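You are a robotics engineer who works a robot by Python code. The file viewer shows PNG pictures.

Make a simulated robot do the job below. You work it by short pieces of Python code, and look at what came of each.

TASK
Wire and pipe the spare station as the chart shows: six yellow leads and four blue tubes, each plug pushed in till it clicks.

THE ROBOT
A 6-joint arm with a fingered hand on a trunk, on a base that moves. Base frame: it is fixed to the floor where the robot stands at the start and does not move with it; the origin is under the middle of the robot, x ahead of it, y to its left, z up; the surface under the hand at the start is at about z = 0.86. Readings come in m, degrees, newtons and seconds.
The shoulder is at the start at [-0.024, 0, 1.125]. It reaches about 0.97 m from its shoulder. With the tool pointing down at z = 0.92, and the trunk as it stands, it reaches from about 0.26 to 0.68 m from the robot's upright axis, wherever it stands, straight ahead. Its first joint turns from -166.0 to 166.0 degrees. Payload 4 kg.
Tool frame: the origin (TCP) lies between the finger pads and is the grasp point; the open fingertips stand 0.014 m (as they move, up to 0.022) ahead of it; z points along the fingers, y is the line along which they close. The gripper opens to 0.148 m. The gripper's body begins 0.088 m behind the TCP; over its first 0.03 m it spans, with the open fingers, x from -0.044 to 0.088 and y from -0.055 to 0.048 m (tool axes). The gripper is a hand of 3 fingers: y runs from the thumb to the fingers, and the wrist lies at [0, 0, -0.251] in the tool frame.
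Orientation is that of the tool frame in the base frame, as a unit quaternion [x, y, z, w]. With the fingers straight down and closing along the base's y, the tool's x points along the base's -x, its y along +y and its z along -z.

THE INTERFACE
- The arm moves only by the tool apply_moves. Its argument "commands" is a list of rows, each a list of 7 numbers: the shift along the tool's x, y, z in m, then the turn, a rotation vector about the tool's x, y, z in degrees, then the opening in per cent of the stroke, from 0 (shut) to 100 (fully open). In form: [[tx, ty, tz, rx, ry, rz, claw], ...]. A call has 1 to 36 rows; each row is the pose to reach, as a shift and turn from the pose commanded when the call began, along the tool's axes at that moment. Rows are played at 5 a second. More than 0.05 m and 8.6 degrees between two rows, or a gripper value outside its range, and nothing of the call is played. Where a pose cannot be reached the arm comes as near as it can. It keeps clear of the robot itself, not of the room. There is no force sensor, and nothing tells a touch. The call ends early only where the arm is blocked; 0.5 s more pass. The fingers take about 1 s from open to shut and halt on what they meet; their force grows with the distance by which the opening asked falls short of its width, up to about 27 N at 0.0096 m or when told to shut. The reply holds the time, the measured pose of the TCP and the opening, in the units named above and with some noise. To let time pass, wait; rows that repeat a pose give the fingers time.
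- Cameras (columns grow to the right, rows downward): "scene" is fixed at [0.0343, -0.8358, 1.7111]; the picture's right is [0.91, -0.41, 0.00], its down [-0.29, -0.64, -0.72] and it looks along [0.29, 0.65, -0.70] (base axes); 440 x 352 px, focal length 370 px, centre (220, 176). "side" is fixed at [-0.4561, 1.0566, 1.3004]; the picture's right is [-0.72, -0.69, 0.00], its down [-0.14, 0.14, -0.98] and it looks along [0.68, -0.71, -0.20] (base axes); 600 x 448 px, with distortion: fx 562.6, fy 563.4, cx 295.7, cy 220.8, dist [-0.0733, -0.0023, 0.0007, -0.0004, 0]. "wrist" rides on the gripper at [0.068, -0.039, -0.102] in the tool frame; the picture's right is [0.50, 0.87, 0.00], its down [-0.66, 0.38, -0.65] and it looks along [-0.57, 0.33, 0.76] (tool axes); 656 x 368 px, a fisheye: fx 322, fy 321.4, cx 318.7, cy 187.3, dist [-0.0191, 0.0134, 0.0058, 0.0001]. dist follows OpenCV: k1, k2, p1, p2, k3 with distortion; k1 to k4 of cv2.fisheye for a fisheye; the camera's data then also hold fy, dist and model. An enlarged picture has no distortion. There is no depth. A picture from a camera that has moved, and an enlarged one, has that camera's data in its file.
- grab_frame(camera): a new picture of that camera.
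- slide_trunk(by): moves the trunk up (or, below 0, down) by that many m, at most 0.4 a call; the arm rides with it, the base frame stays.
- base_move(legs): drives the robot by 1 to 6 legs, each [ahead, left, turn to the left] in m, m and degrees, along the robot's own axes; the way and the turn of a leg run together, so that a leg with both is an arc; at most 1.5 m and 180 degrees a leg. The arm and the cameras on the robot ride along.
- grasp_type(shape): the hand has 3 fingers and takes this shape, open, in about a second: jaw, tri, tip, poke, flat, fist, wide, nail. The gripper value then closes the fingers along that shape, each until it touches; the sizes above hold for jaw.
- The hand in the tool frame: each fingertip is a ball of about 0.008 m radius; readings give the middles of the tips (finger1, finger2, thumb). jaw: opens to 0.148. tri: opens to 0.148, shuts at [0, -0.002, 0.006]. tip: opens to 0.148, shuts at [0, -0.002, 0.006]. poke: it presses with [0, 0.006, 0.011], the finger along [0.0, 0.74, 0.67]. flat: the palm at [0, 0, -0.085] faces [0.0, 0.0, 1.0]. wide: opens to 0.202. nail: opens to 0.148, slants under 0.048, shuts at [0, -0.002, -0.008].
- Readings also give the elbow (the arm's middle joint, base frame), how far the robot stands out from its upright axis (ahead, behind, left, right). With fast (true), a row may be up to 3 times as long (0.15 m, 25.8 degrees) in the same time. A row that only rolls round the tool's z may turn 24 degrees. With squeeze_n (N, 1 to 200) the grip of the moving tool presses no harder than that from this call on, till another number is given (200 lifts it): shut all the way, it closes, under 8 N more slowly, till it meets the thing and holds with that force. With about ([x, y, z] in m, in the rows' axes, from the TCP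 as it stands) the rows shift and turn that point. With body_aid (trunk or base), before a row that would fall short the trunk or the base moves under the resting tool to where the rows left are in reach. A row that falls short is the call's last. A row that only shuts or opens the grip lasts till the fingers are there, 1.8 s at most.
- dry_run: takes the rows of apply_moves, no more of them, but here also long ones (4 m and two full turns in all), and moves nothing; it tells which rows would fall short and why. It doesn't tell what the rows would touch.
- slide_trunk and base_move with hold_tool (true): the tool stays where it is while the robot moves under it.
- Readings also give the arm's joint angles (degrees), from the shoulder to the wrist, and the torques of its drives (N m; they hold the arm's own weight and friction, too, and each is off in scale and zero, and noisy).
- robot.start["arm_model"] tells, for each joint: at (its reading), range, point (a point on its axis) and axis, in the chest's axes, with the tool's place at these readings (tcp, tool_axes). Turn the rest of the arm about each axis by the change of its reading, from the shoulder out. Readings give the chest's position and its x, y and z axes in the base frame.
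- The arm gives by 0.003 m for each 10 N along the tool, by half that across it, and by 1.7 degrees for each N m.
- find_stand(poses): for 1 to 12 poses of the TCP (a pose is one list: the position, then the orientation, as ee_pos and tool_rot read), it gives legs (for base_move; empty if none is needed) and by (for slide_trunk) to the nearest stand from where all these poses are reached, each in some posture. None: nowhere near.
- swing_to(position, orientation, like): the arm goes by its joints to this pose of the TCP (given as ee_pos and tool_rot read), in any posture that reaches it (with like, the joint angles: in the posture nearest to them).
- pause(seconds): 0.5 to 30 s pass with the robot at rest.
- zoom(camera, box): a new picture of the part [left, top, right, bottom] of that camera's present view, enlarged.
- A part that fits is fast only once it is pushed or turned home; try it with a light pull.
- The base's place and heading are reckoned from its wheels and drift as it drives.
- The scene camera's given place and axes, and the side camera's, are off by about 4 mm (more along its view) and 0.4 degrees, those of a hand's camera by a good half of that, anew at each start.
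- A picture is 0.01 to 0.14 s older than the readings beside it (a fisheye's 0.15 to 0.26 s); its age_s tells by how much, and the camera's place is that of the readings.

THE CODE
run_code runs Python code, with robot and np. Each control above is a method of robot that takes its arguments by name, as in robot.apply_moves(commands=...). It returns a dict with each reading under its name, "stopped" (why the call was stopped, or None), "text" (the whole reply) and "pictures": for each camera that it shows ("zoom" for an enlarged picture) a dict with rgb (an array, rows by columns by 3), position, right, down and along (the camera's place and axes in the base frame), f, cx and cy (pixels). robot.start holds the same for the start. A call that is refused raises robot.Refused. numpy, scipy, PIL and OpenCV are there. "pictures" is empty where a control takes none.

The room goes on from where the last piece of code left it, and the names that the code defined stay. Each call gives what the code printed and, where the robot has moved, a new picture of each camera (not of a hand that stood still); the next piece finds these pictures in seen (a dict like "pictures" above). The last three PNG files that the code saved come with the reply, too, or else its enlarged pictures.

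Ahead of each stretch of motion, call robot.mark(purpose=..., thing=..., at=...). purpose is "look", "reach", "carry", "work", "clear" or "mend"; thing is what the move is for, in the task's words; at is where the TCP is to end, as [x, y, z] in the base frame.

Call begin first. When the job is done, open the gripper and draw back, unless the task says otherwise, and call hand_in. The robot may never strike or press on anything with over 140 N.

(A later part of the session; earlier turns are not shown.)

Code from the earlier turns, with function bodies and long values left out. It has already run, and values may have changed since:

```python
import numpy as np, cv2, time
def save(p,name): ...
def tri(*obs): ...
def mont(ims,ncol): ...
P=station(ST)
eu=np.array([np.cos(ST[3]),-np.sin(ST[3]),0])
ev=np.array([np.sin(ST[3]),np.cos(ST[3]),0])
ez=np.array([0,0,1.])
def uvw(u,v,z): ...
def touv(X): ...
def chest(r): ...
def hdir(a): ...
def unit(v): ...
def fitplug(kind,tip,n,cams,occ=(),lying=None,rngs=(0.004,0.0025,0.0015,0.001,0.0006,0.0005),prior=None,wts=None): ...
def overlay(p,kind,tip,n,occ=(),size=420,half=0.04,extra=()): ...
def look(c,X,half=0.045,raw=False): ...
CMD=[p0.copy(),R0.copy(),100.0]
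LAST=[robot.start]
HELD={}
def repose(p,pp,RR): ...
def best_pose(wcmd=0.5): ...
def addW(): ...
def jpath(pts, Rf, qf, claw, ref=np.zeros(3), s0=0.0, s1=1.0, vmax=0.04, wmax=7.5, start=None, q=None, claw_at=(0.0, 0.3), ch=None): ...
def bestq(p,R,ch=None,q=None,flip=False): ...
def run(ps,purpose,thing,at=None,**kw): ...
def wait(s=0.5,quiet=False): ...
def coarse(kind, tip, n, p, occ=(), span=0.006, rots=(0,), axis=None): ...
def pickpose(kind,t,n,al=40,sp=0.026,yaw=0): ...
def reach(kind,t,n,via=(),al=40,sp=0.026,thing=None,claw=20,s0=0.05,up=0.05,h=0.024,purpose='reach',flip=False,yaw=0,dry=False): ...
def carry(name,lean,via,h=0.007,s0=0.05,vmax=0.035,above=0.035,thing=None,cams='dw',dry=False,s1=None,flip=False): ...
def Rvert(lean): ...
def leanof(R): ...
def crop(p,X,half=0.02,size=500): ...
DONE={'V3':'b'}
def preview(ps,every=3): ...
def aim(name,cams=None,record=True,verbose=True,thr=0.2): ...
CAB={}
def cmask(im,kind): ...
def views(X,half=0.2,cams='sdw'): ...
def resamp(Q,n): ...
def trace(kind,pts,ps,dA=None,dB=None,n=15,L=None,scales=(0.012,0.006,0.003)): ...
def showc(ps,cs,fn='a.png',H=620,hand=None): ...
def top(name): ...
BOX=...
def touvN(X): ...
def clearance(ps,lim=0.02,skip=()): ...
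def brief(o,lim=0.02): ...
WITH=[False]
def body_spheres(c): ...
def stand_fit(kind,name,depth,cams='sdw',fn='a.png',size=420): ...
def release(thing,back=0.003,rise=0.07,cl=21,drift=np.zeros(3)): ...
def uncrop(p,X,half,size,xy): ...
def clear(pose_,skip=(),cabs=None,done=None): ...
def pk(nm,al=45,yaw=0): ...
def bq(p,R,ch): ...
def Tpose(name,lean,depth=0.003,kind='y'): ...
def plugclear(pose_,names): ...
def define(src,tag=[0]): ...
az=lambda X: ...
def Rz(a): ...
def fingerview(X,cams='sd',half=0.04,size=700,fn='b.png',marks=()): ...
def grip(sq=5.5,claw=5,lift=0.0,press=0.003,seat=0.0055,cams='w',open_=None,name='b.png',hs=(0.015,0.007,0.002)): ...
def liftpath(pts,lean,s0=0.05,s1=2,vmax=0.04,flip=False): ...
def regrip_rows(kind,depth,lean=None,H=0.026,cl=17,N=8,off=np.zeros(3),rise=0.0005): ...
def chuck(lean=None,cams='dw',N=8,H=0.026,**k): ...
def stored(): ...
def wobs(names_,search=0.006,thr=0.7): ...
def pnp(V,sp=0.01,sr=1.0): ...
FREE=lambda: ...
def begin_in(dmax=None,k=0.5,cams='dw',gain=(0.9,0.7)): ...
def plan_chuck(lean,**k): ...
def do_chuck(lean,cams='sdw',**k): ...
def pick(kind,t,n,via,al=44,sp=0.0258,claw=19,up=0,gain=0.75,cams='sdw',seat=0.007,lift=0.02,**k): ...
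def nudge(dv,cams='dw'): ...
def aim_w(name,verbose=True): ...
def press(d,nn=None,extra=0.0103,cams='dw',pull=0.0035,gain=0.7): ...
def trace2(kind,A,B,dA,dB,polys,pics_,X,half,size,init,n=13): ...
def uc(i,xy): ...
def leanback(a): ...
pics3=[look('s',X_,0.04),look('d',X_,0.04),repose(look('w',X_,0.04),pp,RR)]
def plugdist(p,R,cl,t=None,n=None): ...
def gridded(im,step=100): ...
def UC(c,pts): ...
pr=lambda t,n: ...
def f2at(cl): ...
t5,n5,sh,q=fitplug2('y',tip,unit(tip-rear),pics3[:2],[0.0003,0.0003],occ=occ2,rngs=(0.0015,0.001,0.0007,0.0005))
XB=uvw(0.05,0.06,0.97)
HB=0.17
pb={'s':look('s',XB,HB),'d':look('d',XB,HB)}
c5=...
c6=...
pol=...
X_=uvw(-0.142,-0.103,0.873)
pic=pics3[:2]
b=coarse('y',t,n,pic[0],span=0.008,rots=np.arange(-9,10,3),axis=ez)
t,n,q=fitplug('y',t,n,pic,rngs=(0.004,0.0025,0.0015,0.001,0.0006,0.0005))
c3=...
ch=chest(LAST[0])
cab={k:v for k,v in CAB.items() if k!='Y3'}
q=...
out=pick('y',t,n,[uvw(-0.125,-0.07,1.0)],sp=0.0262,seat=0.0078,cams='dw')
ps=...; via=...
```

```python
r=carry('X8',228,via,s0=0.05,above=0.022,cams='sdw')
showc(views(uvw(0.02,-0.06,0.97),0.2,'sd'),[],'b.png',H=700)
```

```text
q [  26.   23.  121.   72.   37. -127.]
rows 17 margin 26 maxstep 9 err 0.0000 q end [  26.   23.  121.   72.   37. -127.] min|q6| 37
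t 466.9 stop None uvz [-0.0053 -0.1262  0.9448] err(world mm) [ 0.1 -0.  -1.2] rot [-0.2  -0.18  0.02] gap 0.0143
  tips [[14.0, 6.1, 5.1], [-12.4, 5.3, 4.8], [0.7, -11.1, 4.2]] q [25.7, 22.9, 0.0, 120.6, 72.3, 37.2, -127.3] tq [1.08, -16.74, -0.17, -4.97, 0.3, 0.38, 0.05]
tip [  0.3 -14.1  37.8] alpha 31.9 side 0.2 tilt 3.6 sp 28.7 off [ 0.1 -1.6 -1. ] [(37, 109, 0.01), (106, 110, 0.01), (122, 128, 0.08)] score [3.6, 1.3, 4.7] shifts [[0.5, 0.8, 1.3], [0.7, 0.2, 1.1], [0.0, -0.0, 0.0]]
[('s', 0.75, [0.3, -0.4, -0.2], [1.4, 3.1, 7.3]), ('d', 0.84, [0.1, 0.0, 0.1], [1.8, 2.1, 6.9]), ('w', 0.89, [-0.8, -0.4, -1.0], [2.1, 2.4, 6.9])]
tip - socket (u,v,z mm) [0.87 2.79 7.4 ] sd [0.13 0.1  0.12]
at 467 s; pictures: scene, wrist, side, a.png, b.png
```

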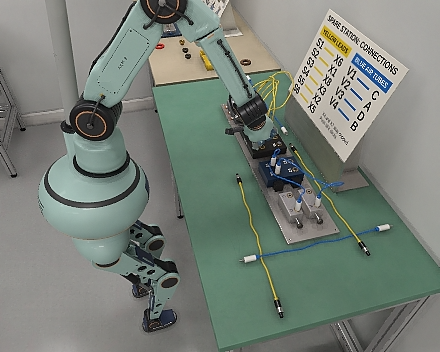

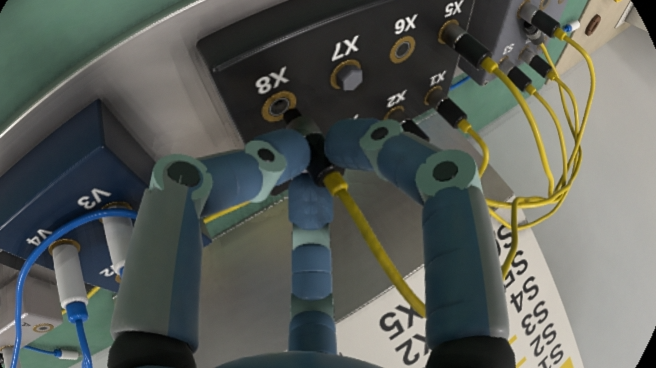

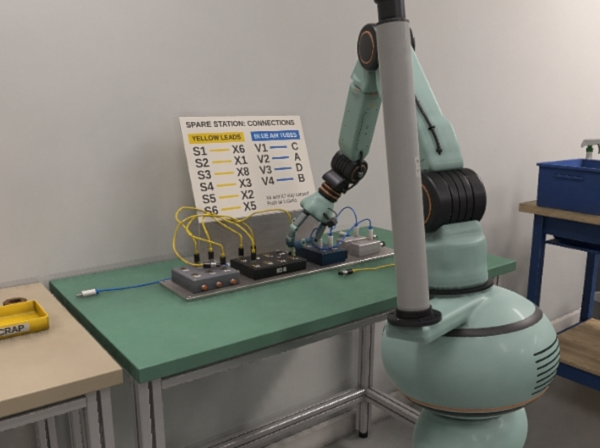

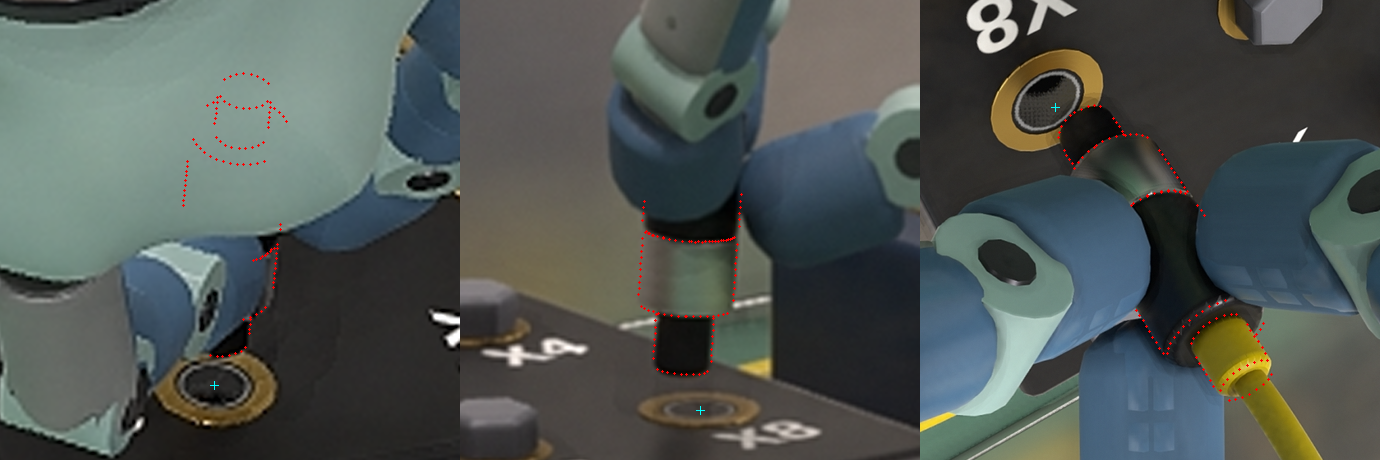

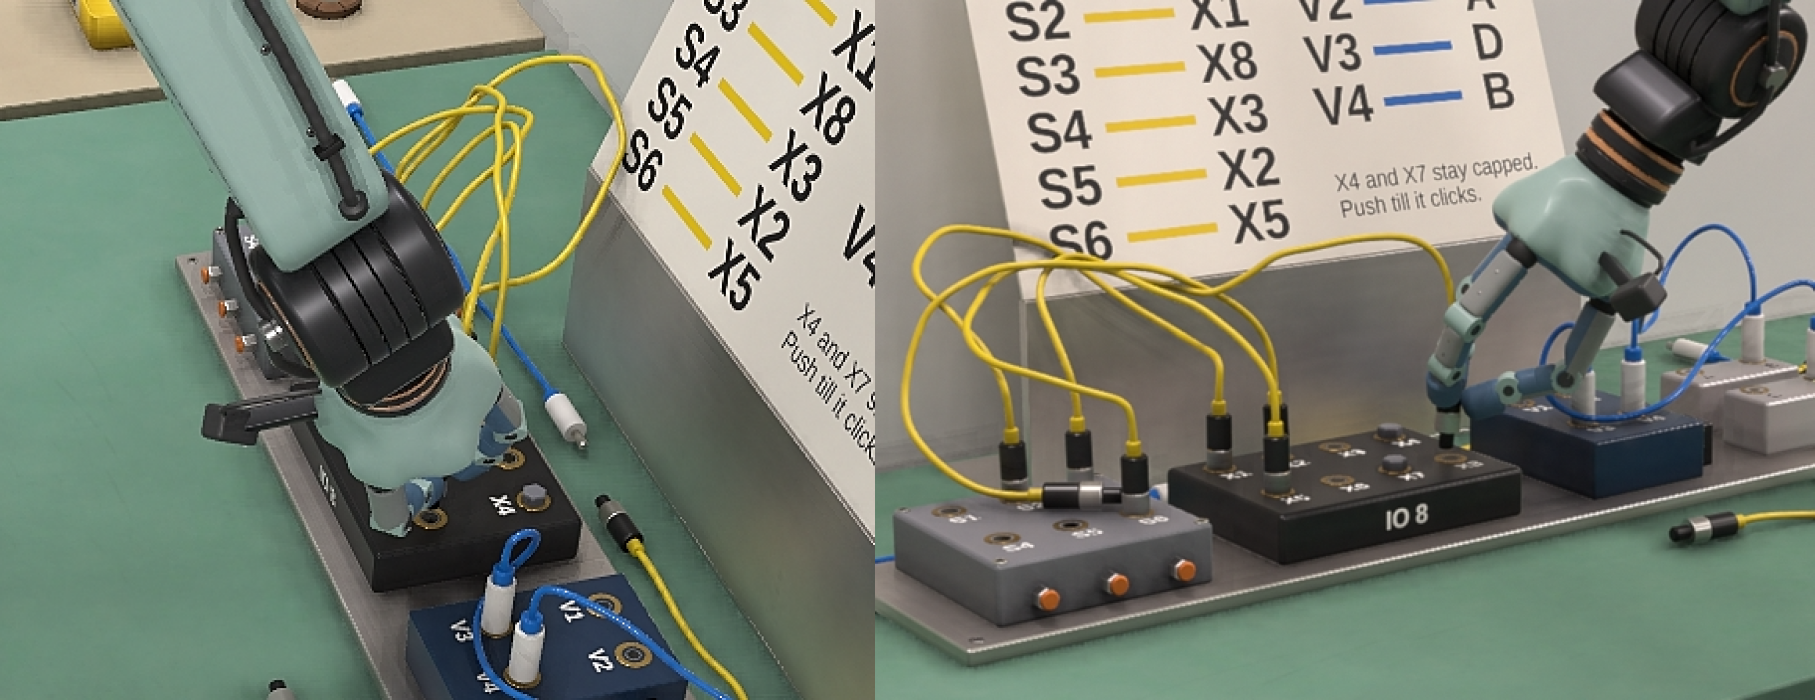

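```python
define('''
def stand_up(lean,cl=16,cl2=12.3,H=0.025,N=8,cams='sdw',at=0.45,dry=False,**k):
    ps=regrip_rows(HELD['kind'],0.0023,lean,N=N,H=H,cl=cl,off=-INS['nn']*[1,1,0]*0.03,rise=stored(),**k)
    a0=np.arccos(np.clip(-ps[0][1][2,2],-1,1)); ps=[(p,R,cl2 if np.arccos(np.clip(-R[2,2],-1,1))<a0*(1-at) else c) for p,R,c in ps]
    if dry: check(ps); clearance(ps+[(ps[-1][0]-ez*(NOSE[HELD['kind']]-0.002),ps[-1][1],6),(ps[-1][0]-ez*0.008,ps[-1][1],19)]); return ps
    r=run(ps,'work',what(HELD['kind'])+' in '+HELD['name'])
    if r is None: return
    INS['ref']=LOG[-1]; return standing(cams)
def standing(cams='sdw',d0=0.0023):
    d,nn=stand_fit(HELD['kind'],HELD['name'],d0,cams=cams,size=520); INS.update(d=d,nn=nn)
    pp,RR=best_pose(0.6); t=P[HELD['name']]+nn*d; tT=RR.T@(t-pp); nT=RR.T@nn; INS['xy']=(tT-nT*(tT[2]-0.006)/nT[2])[:2]; print('axis in hand',(INS['xy']*1000).round(1)); return d,nn
''')
HELD['e']=aim('X8',cams='dw')
d,nn=begin_in(dmax=0.0059,cams='dw',k=0.7,gain=(0.88,0.88))
ps=stand_up(235,dry=True)
```

```text
[('d', 0.84, [0.1, 0.0, 0.1], [1.8, 2.1, 6.9]), ('w', 0.89, [-0.8, -0.4, -1.0], [2.1, 2.4, 6.9])]
tip - socket (u,v,z mm) [1.34 2.55 7.04] sd [0.2  0.14 0.16]
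rows 7 margin 27 maxstep 4 err 0.0000 q end [  25.   24.  120.   71.   34. -126.] min|q6| 34
t 468.8 stop None uvz [-0.0062 -0.1258  0.9345] err(world mm) [-0.1  1.1  1.3] rot [-0.26 -0.05 -0.11] gap 0.0149
  tips [[14.0, 7.6, 4.8], [-12.2, 5.8, 5.0], [0.0, -10.0, 3.9]] q [24.5, 23.6, 0.0, 120.5, 70.9, 34.3, -125.9] tq [0.21, -15.2, 0.43, -3.34, 0.01, 0.16, 0.04]
force [1.5 0.6 2.2]
tip [ -0.2 -13.1  37.1] alpha 32.5 side -0.8 tilt 0.9 sp 27.5 off [ 0.4 -1.  -0.6] [(108, 110, 0.02), (123, 131, 0.1)] score [3.6, 4.7] shifts [[0.4, -0.6, 2.3], [-0.0, 0.0, -0.0]]
[('d', 0.67, [0.1, 0.1, 0.0], [0.5, -0.4, -2.7]), ('w', 0.63, [-1.5, -0.0, -1.8], [1.7, 0.3, -3.3])]
tip - socket (u,v,z mm) [ 0.26  0.15 -2.43] sd [0.21 0.14 0.15]
depth 2.56 top leans (u,v deg) [-0.4  0.5] [(100, 100, 0.02), (108, 123, 0.06)] [[0.0, 0.0, -0.0], [-1.6, 0.0, -1.4]]
g0 [0.6 7.5 5. ] h0 25.6
rows 10 margin 27 maxstep 10 err 0.0000 q end [ 10.  26. 103.   2.  43. -57.] min|q6| 31
clear mm(row): X 7(0)
at 469 s; pictures: scene, wrist, side, a.png
```

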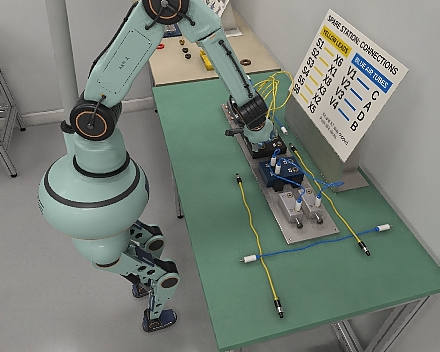

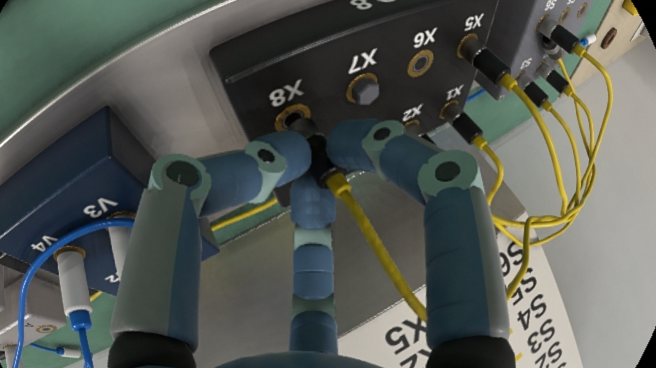

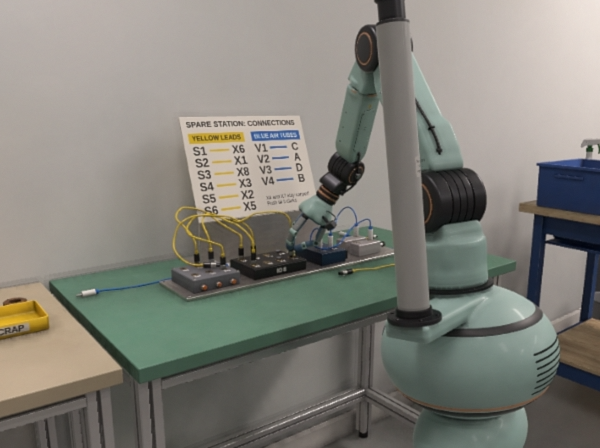

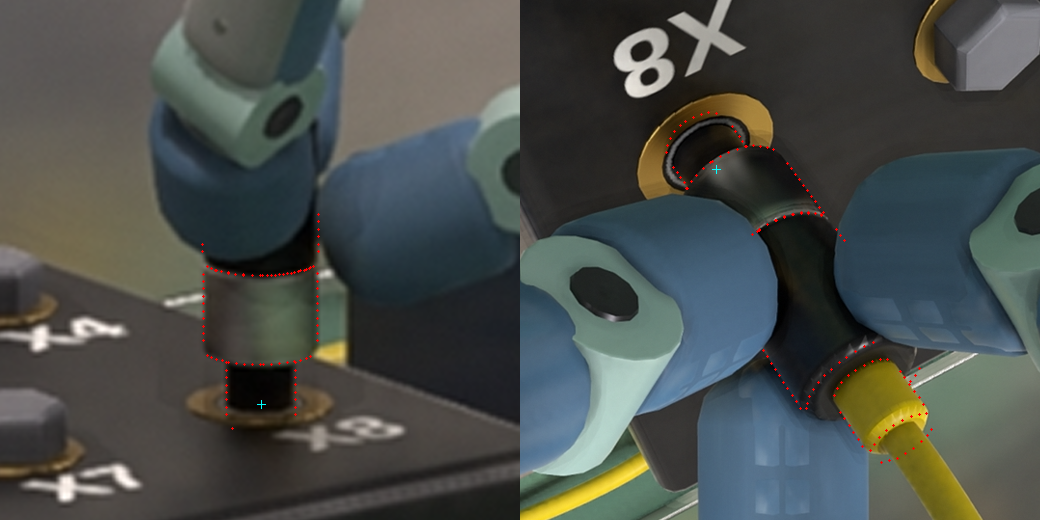

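```python
d,nn=stand_up(235,H=0.0245)
```

```text
g0 [0.6 7.5 5. ] h0 25.6
rows 10 margin 27 maxstep 10 err 0.0000 q end [ 10.  26. 103.   2.  43. -57.] min|q6| 31
t 471.9 stop None uvz [ 2.000e-04 -1.194e-01  9.383e-01] err(world mm) [1.2 1.5 0.6] rot [-0.04 -0.11  0.15] gap 0.0173
  tips [[11.1, 6.4, 5.3], [-12.2, 7.5, 4.8], [0.3, -15.3, 5.0]] q [9.5, 26.4, 0.0, 103.1, 1.7, 42.9, -56.6] tq [0.32, -17.62, 0.47, -5.23, 0.11, -0.03, 0.03]
depth 1.98 top leans (u,v deg) [-1.2 -2.2] [(89, 89, 0.03), (146, 152, 0.1), (128, 132, 0.1)] [[-0.0, 0.0, -0.0], [0.0, 0.0, 0.0], [-0.3, -0.6, -0.7]]
axis in hand [-0.2 -0.8]
at 472 s; pictures: scene, wrist, side, a.png
```

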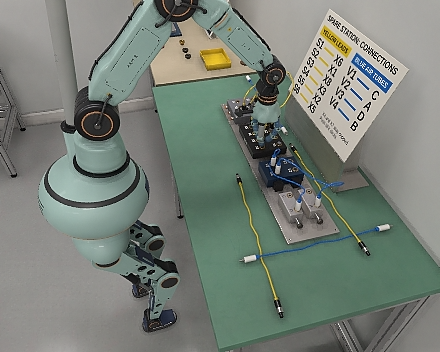

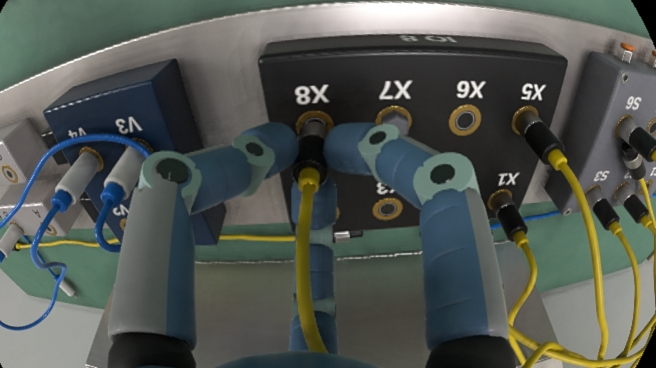

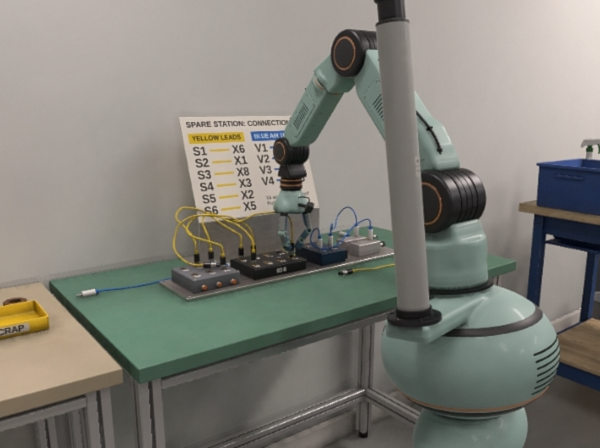

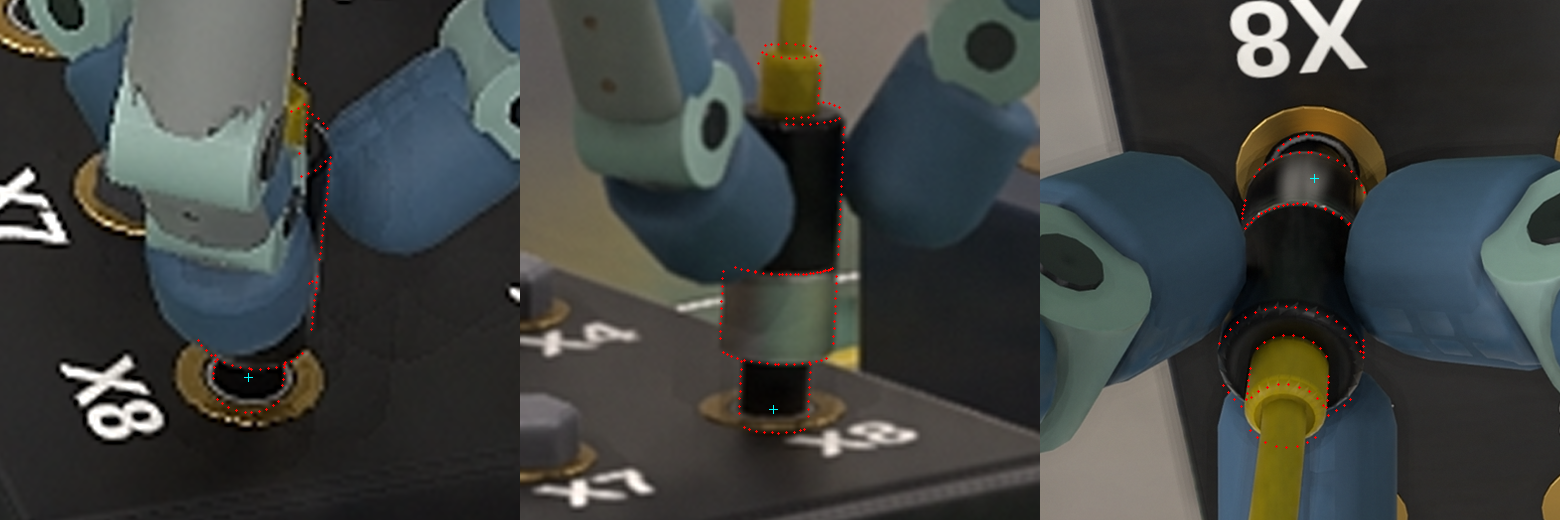

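```python
d,nn=shut(fn='b.png')
if d>0.0012 and np.degrees(np.arccos(-nn[2]))<5: print(press(d,nn,cams='sdw',gain=0.85))
```

```text
t 473.4 stop None uvz [-1.000e-04 -1.195e-01  9.384e-01] err(world mm) [0.9 1.5 0.7] rot [-0.04 -0.11  0.15] gap 0.0154
  tips [[9.9, 6.0, 3.4], [-9.8, 5.9, 3.6], [-0.4, -13.3, 5.0]] q [9.5, 26.4, 0.0, 103.2, 1.8, 42.9, -56.7] tq [-0.19, -18.79, -0.06, -5.96, 0.05, -0.04, 0.06]
depth 0.60 top leans (u,v deg) [-0.7 -1.7] [(69, 71, 0.02), (134, 144, 0.06), (107, 115, 0.09)] [[-0.0, 0.0, -0.0], [0.0, 0.0, 0.0], [-0.2, -0.7, -0.8]]
at 473 s; pictures: scene, wrist, side, b.png
```

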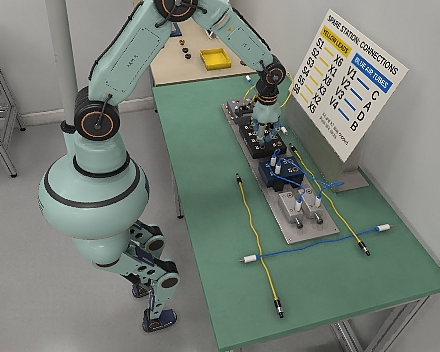

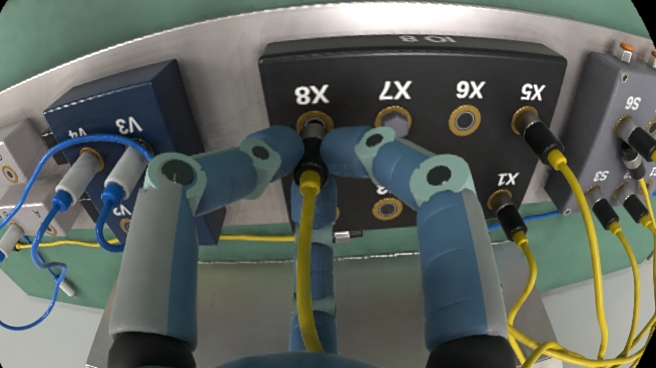

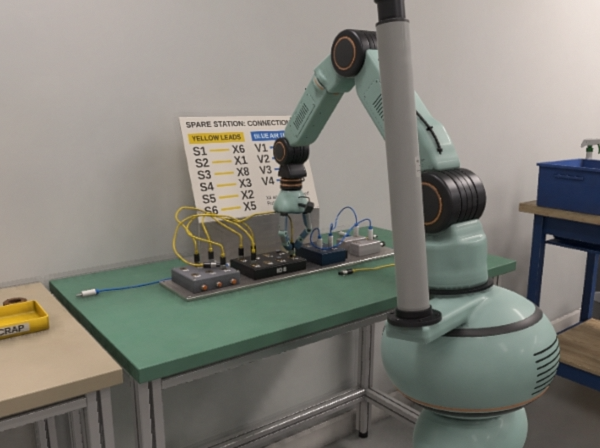

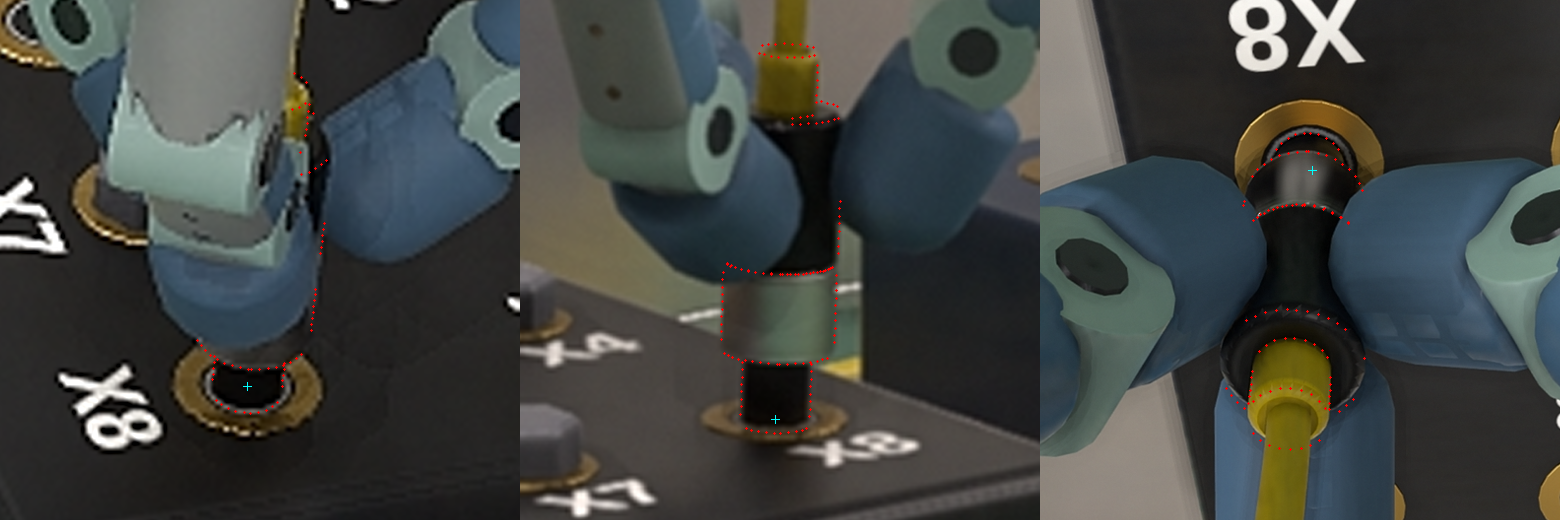

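```python
print(press(d,nn,cams='sdw',gain=0.7,extra=0.0105))
```

```text
t 475.0 stop None uvz [-5.000e-04 -1.197e-01  9.265e-01] err(world mm) [0.1 0.8 8.7] rot [-0.17 -0.42  0.04] gap 0.0174
  tips [[9.9, 6.0, 3.4], [-9.8, 5.9, 3.6], [-0.5, -12.5, 3.5]] q [9.4, 27.5, 0.0, 103.6, 1.7, 41.1, -56.5] tq [0.17, -8.45, -0.03, 0.74, 0.11, 0.38, 0.01]
push force [ 1.8 -0.2 18.4] hand moved 11.9
depth 9.98 top leans (u,v deg) [-0.6 -0. ] [(36, 37, 0.02), (99, 101, 0.06), (57, 106, 0.08)] [[-0.0, -0.0, -0.0], [0.0, 0.0, 0.0], [-1.1, -1.1, -1.1]]
t 476.5 stop None uvz [-0.0017 -0.1191  0.9282] err(world mm) [-1.   1.5 -1.3] rot [-0.   -0.    0.15] gap 0.0165
  tips [[9.9, 6.0, 3.4], [-9.8, 5.9, 3.6], [-0.5, -12.5, 3.5]] q [9.4, 27.2, 0.0, 103.6, 1.8, 41.7, -56.5] tq [-0.67, -22.09, 0.14, -6.57, 0.15, 0.34, 0.05]
pull force [ 1.4 -1.4 -8.9]
depth 9.94 top leans (u,v deg) [-0.7  0. ] [(54, 54, 0.03), (108, 116, 0.01), (89, 97, 0.09)] [[-0.0, -0.0, -0.0], [0.0, 0.0, 0.0], [-0.4, -1.2, -0.9]]
(np.float64(0.009982396413338535), np.float64(0.009935937942979978))
at 476 s; pictures: scene, wrist, side, a.png
```

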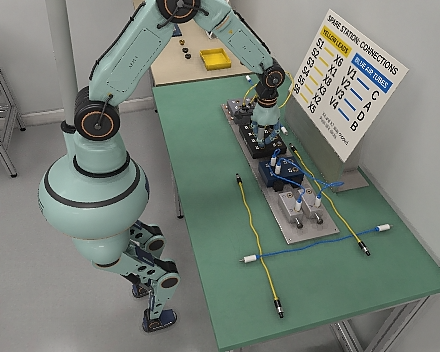

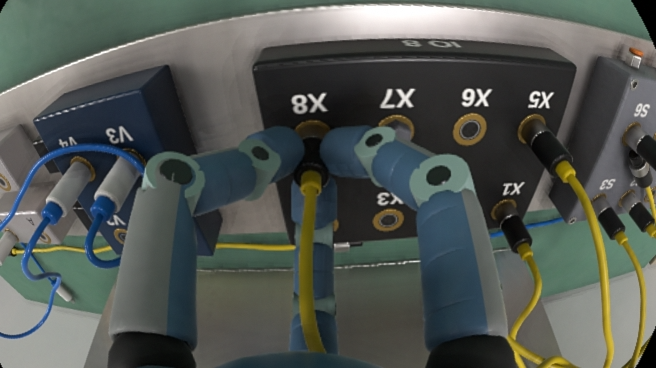

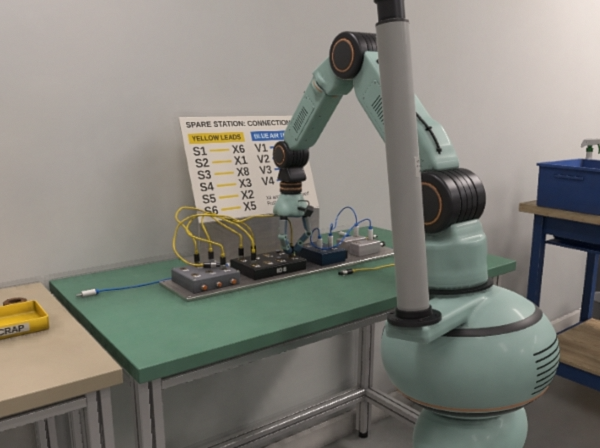

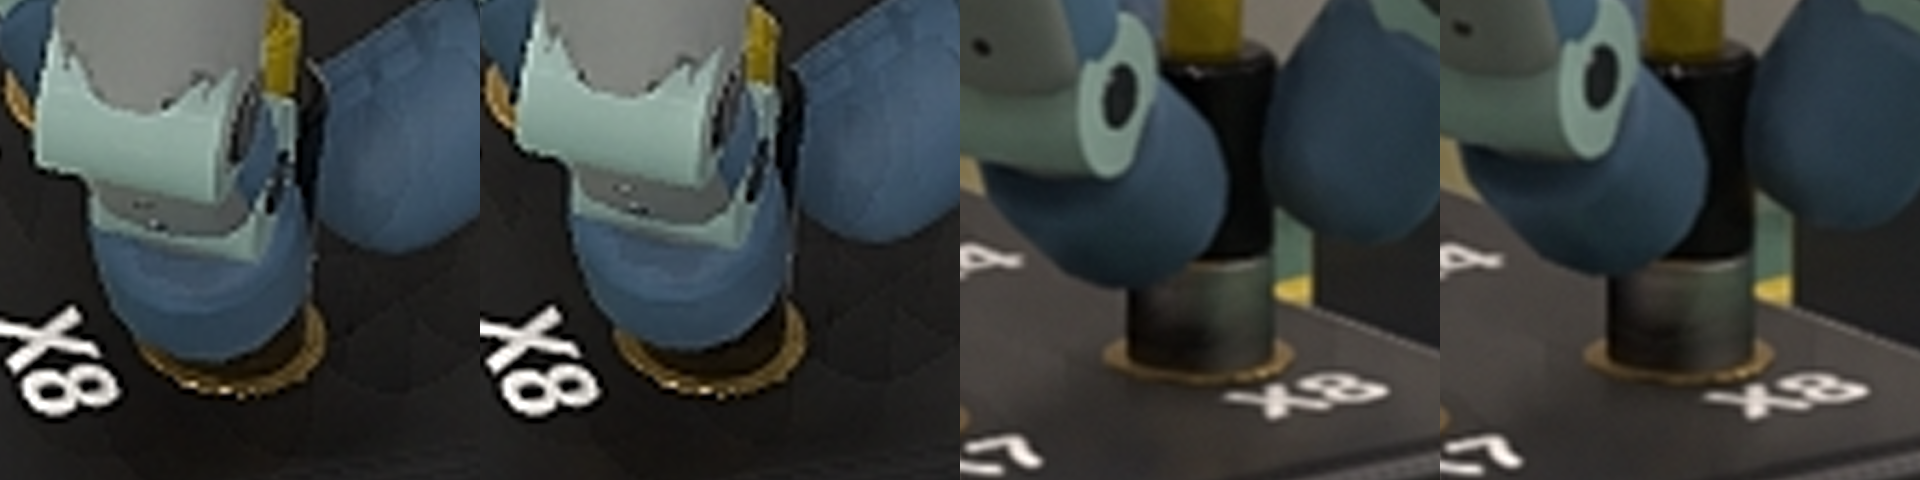

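```python
DONE['X8']='y'
XB=uvw(0.05,0.04,0.97); HB=0.19
pb={'s':look('s',XB,HB),'d':look('d',XB,HB)}
save(mont([gridded(crop(pb[c],XB,HB,990)) for c in 'sd'],2),'b.png')
three(uvw(0.03,0.125,0.915),0.06,'a.png')
```

```text
at 476 s; pictures: b.png, a.png
```

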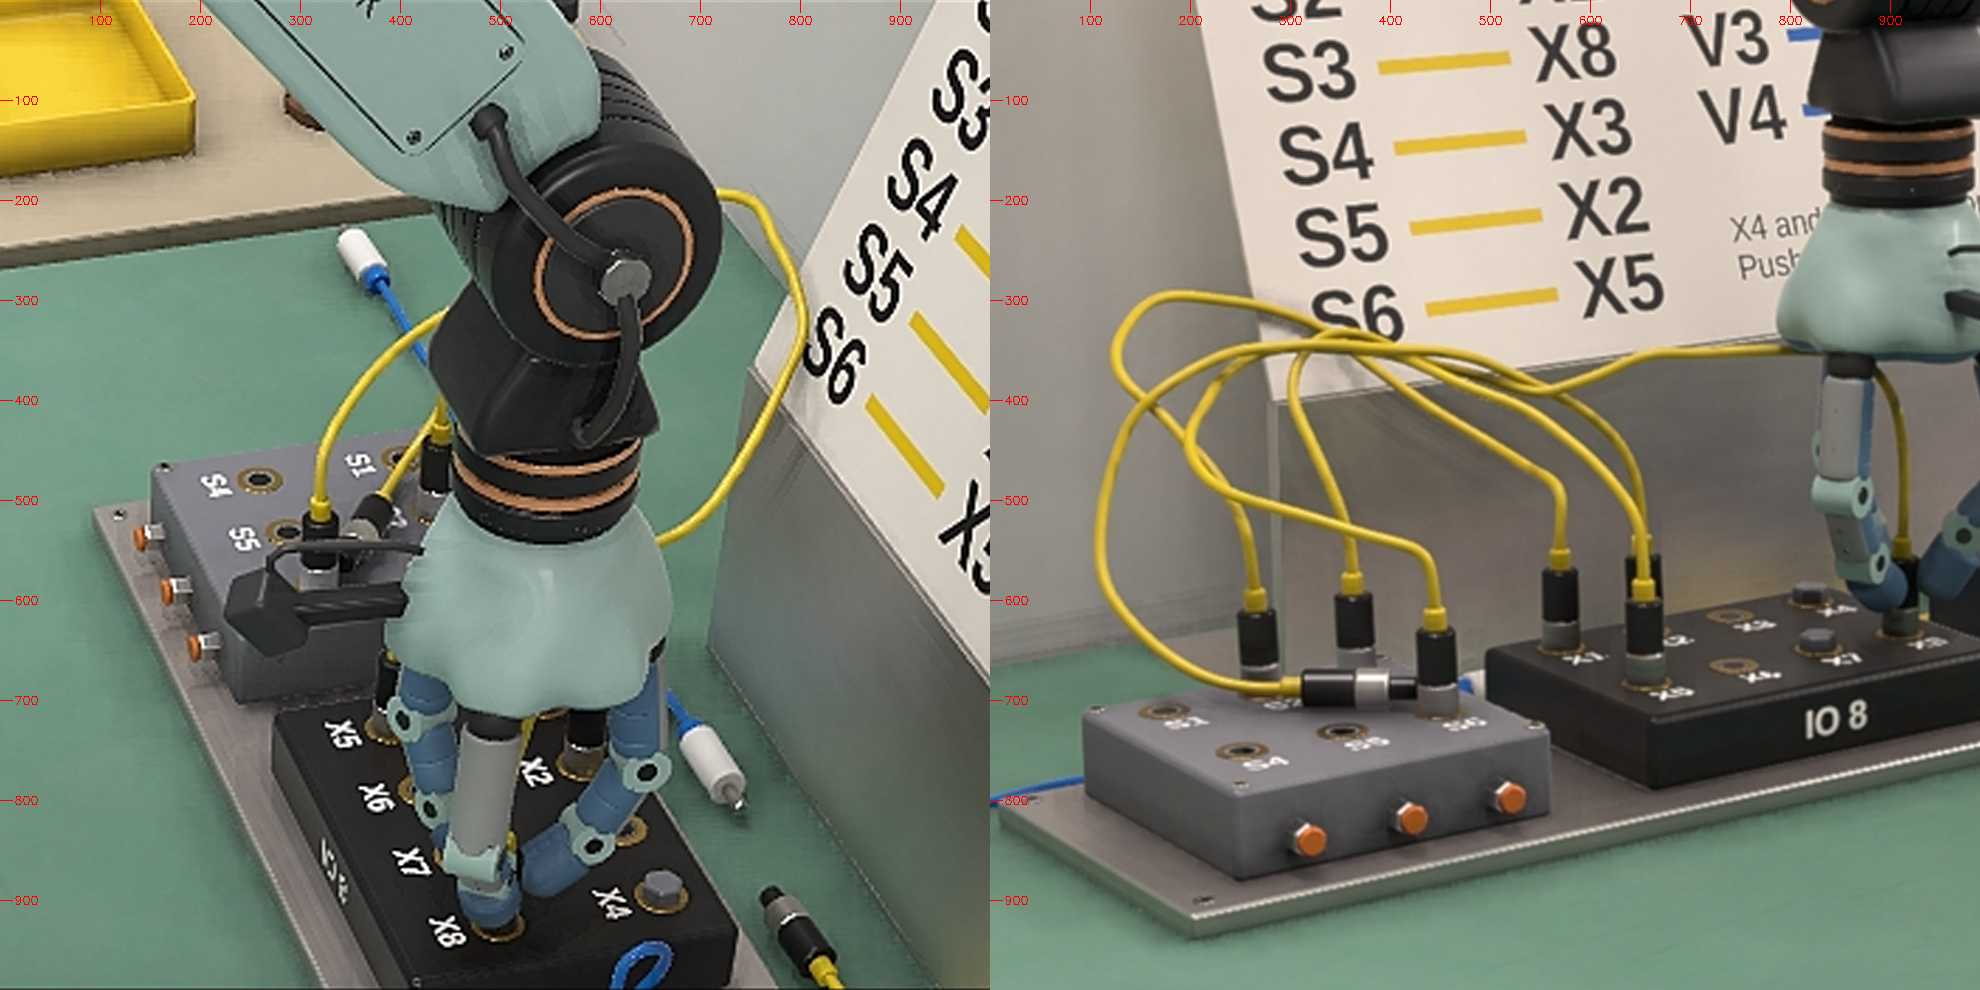

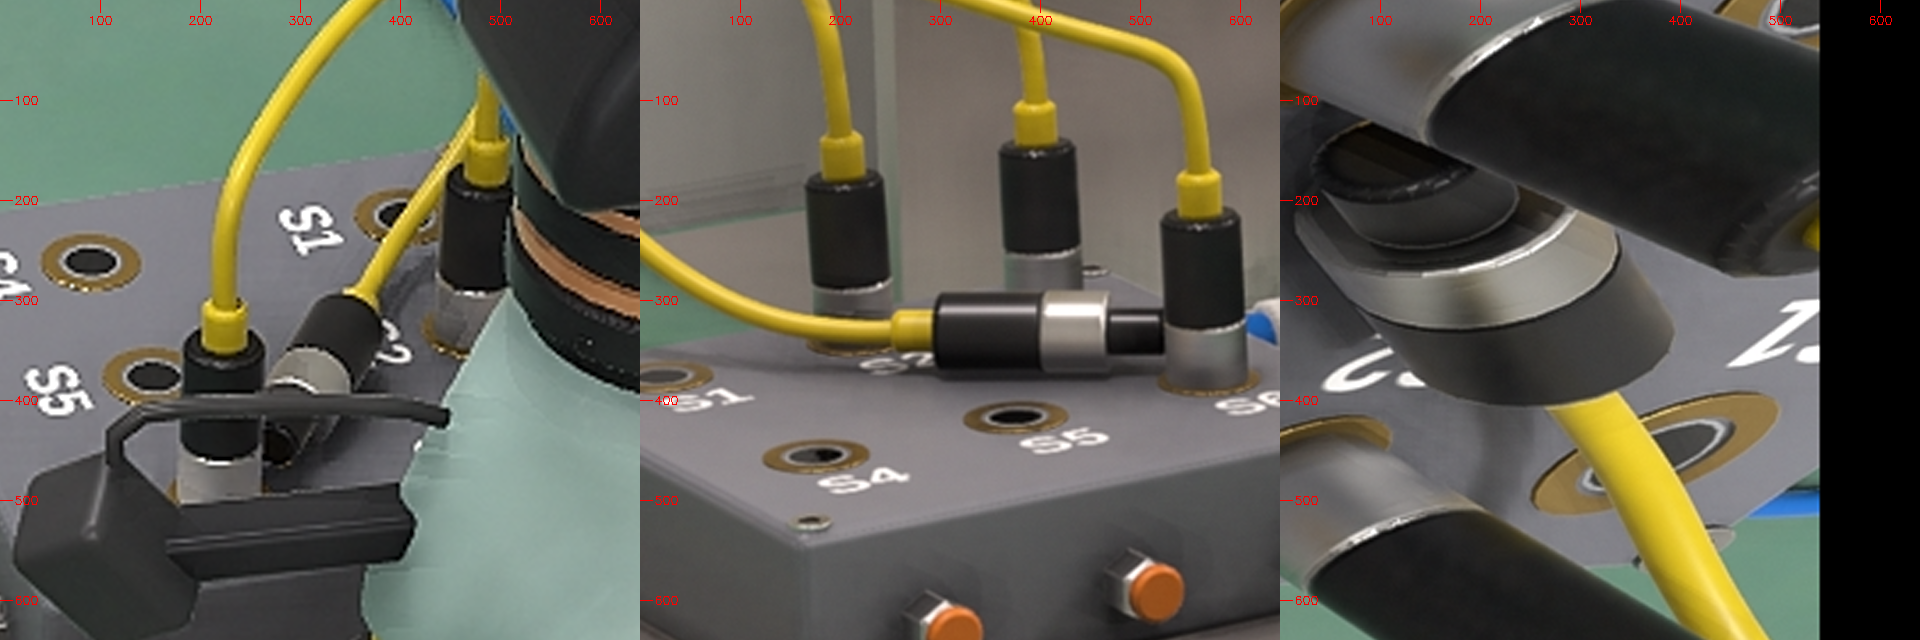

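```python
XC=uvw(0.065,0.155,0.935); HC=0.075; pd_=look('d',XC,HC)
define('''
def Rhand(thumb,tilt,taz): return Rot.from_rotvec(np.cross(ez,hdir(taz))*np.radians(tilt)).as_matrix()@Rvert(thumb)
''')
ch=chest(LAST[0]); Xp=uvw(0.067,0.163,0.919); GP=np.array([0,-0.002,0.005])
for th,tl_,ta in ((310,30,120),(310,35,120),(310,30,110),(320,30,120),(190,30,120),(190,35,120)):
    R=Rhand(th,tl_,ta); p=Xp-R@GP; q=bq(p,R,ch); print(th,tl_,ta,q.round(0),brief(clear((p,R,10)),0.015))
for th,tl_,ta,X in ((260,20,110,uvw(0.06,0.21,0.96)),(210,10,90,uvw(0.04,0.225,0.95)),(175,5,90,uvw(0.02,0.225,0.93)),(90,0,90,uvw(0.01,0.27,0.90))):
    R=Rhand(th,tl_,ta); p=X-R@GP; q=bq(p,R,ch); print(th,tl_,ta,q.round(0),brief(clear((p,R,0)),0.015))
save(gridded(crop(pd_,XC,HC,900)),'a.png')
```

```text
310 30 120 [-29.  50.  68. -37.  66. -73.] S -2 cS5 0 cX5 1 cX1 3 pS2 10
310 35 120 [-31.  51.  67. -42.  69. -70.] S -3 cS5 -0 cX5 4 cX1 8 pS2 10
310 30 110 [-29.  53.  60. -34.  73. -78.] S -3 cS5 1 cX5 5 cX1 5 pS2 10
320 30 120 [-29.  50.  68. -37.  66. -83.] S -3 cS5 -2 cX5 8 cX1 9 pS2 12
190 30 120 [-29.  50.  67. -37.  66.  46.] cS5 -3 S -1 cX5 2 cX1 2 pS2 11
190 35 120 [-30.  51.  66. -42.  69.  50.] cS5 -3 S -2 cX5 4 cX1 6 pS2 11
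260 20 110 [-29.  52.  53. -23.  76. -35.] 
210 10 90 [-27.  50.  55. -12.  74.  10.] 
175 5 90 [-26.  46.  67.  -8.  64.  44.] 
90 0 90 [-28.  49.  67.  -4.  58. 129.]
at 476 s; pictures: a.png
```

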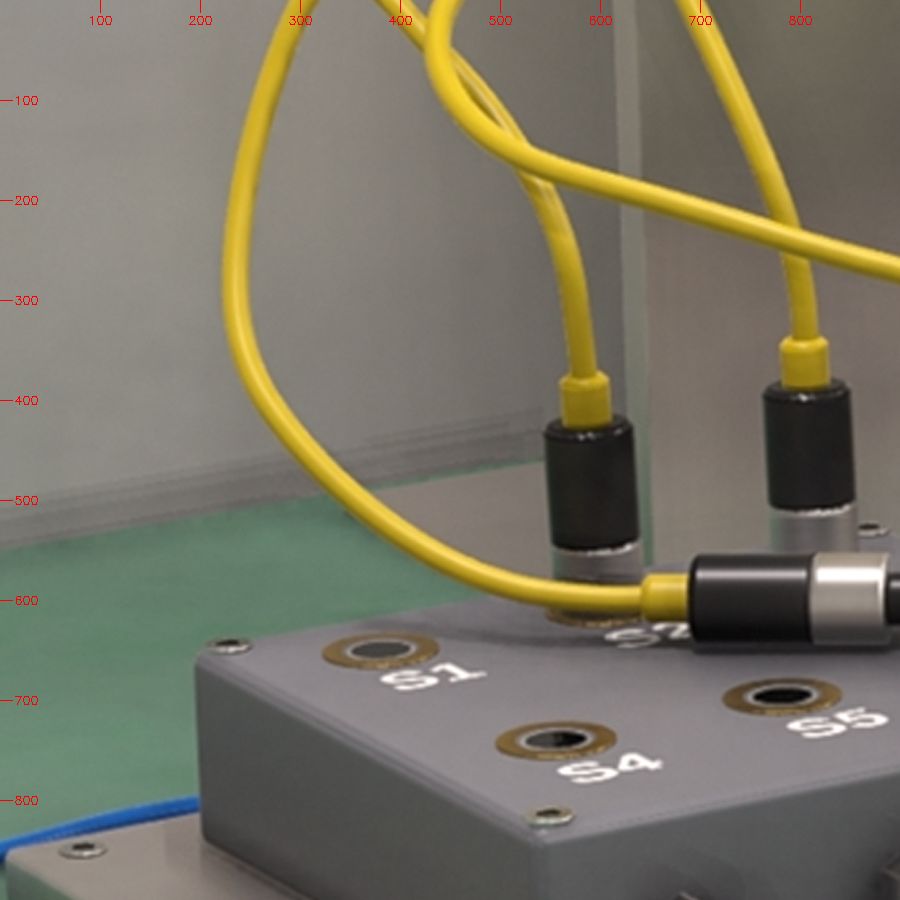

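```python
WITH[0]=False
RP=Rhand(312,33,120); pre=Xp-RP[:,2]*0.06-RP@GP
p,R=CMD[0].copy(),CMD[1].copy(); st=[(p-ez*0.002,R,19),(p-ez*0.001,R,19),(p+ez*0.013,R,19),(p+ez*0.045+hdir(235)*0.006,R,19)]
qf=bestq(pre,RP)
ps=st+jpath([uvw(-0.05,-0.135,1.025),uvw(-0.115,-0.03,1.055),uvw(-0.10,0.14,1.05),uvw(-0.01,0.225,1.015),pre],RP,qf,12,start=st[-1],vmax=0.045,s0=1,s1=4,claw_at=(0.5,1))
clearance(ps,lim=0.04)
r=run(ps,'mend','yellow lead that came out of S5',at=Xp); wait(0.5,True)
ps_=look('s',XC,HC); pp,RR=best_pose(0.6); pw_=repose(look('w',XC,HC),pp,RR); pd2=look('d',XC,HC)
save(mont([gridded(crop(x,XC,HC,660)) for x in (ps_,pd2,pw_)],3),'a.png')
```

```text
clear mm(row): pX8 7(0) X 12(0) cX5 28(20) cX1 34(20) cS5 35(20)
rows 21 margin 32 maxstep 9 err 0.0000 q end [-33.  48.  64. -38.  74. -75.] min|q6| 42
t 481.6 stop None uvz [0.0486 0.1949 0.9731] err(world mm) [ 0.5 -0.   0.7] rot [0.14 0.02 0.03] gap 0.018
  tips [[14.7, 7.5, 6.8], [-14.3, 8.3, 5.8], [0.4, -17.3, 5.6]] q [-33.1, 47.9, 0.0, 63.8, -37.9, 73.9, -74.9] tq [-1.73, -23.58, -0.05, -6.84, -0.46, 0.31, -0.01]
at 482 s; pictures: scene, wrist, side, a.png
```

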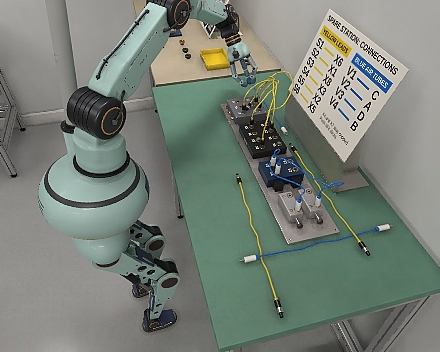

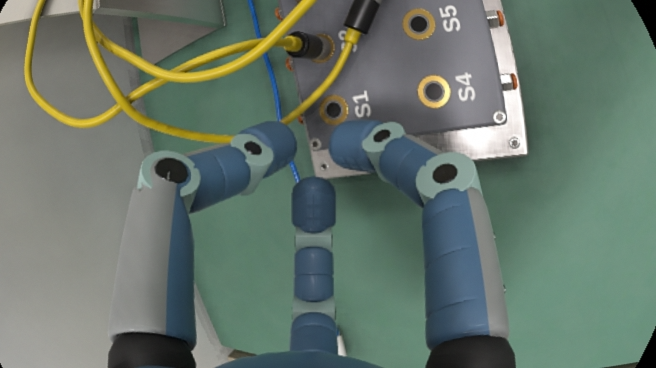

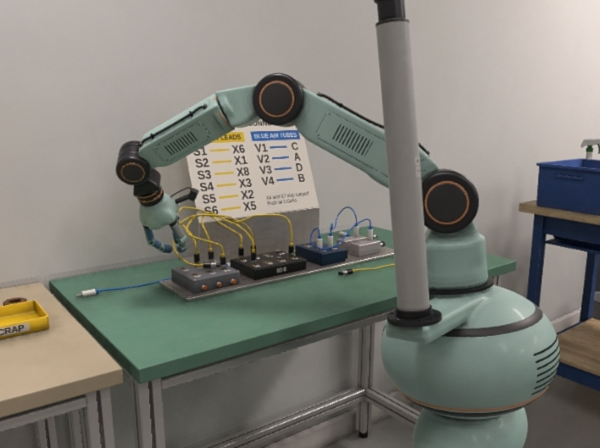

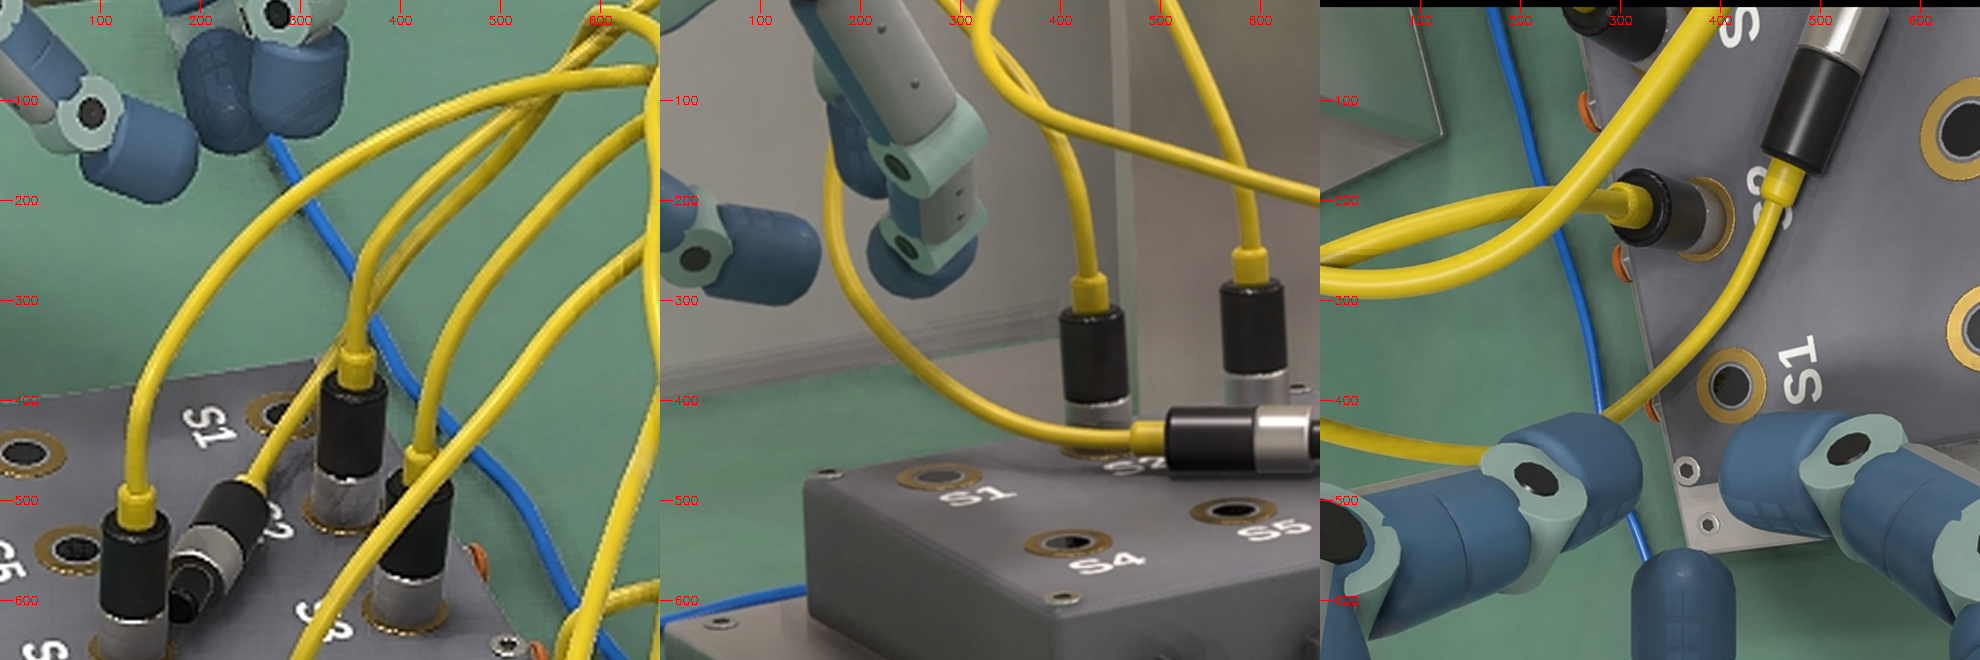

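```python
def U3(p,pts): return (p,np.array([uncrop(p,XC,HC,660,xy) for xy in pts]))
A=tri((ps_,uncrop(ps_,XC,HC,660,(255,476))),(pd2,uncrop(pd2,XC,HC,660,(471,438))),(pw_,uncrop(pw_,XC,HC,660,(457,203)))); print(touv(A[0]).round(4),A[1])
cl_=ptrace(A[0],-n5,[U3(ps_,[(270,450),(300,405),(330,362),(385,285),(450,218),(510,145),(560,70)]),U3(pd2,[(440,437),(400,434),(360,426),(320,412),(280,388),(240,352),(200,310),(178,265),(171,200),(174,150)]),U3(pw_,[(445,230),(428,270),(400,318),(360,358),(325,388),(285,418),(160,455),(80,447),(5,430)])],[uvw(0.056,0.151,0.913),uvw(0.071,0.167,0.921),uvw(0.089,0.176,0.934),uvw(0.107,0.171,0.973),uvw(0.103,0.16,1.0)],0.15,n=9)
s_=np.r_[0,np.cumsum(np.linalg.norm(np.diff(cl_,axis=0),axis=1))]
for k in range(0,80,5):
    tg=unit(cl_[min(k+1,79)]-cl_[max(k-1,0)]); print('%.0f'%(s_[k]*1000),touv(cl_[k]).round(4),'az %.0f pitch %.0f'%(np.degrees(np.arctan2(tg@ev,tg@eu)),np.degrees(np.arcsin(tg[2]))))
showc([ps_,pd2,pw_],[cl_],'a.png',H=650)
```

```text
[0.0403 0.1338 0.913 ] [2.01, 0.86, 1.46]
0 [0.0403 0.1338 0.913 ] az 53 pitch -1
9 [0.0458 0.1414 0.9127] az 54 pitch -2
19 [0.0516 0.1487 0.913 ] az 49 pitch 7
28 [0.0582 0.1554 0.9152] az 41 pitch 18
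38 [0.0654 0.1609 0.9187] az 33 pitch 24
48 [0.0727 0.1651 0.9231] az 29 pitch 30
57 [0.0794 0.1691 0.9283] az 33 pitch 37
67 [0.0855 0.1732 0.9344] az 31 pitch 41
76 [0.092  0.1756 0.9405] az 7 pitch 40
85 [0.0993 0.1751 0.9464] az -12 pitch 40
95 [0.1055 0.1732 0.9532] az -22 pitch 56
104 [0.1089 0.1712 0.9616] az -42 pitch 69
113 [0.1111 0.1684 0.9704] az -58 pitch 64
123 [0.1133 0.1644 0.9787] az -62 pitch 60
132 [0.1152 0.1606 0.9872] az -64 pitch 69
142 [0.1163 0.1582 0.9962] az -65 pitch 78
at 482 s; pictures: a.png
```

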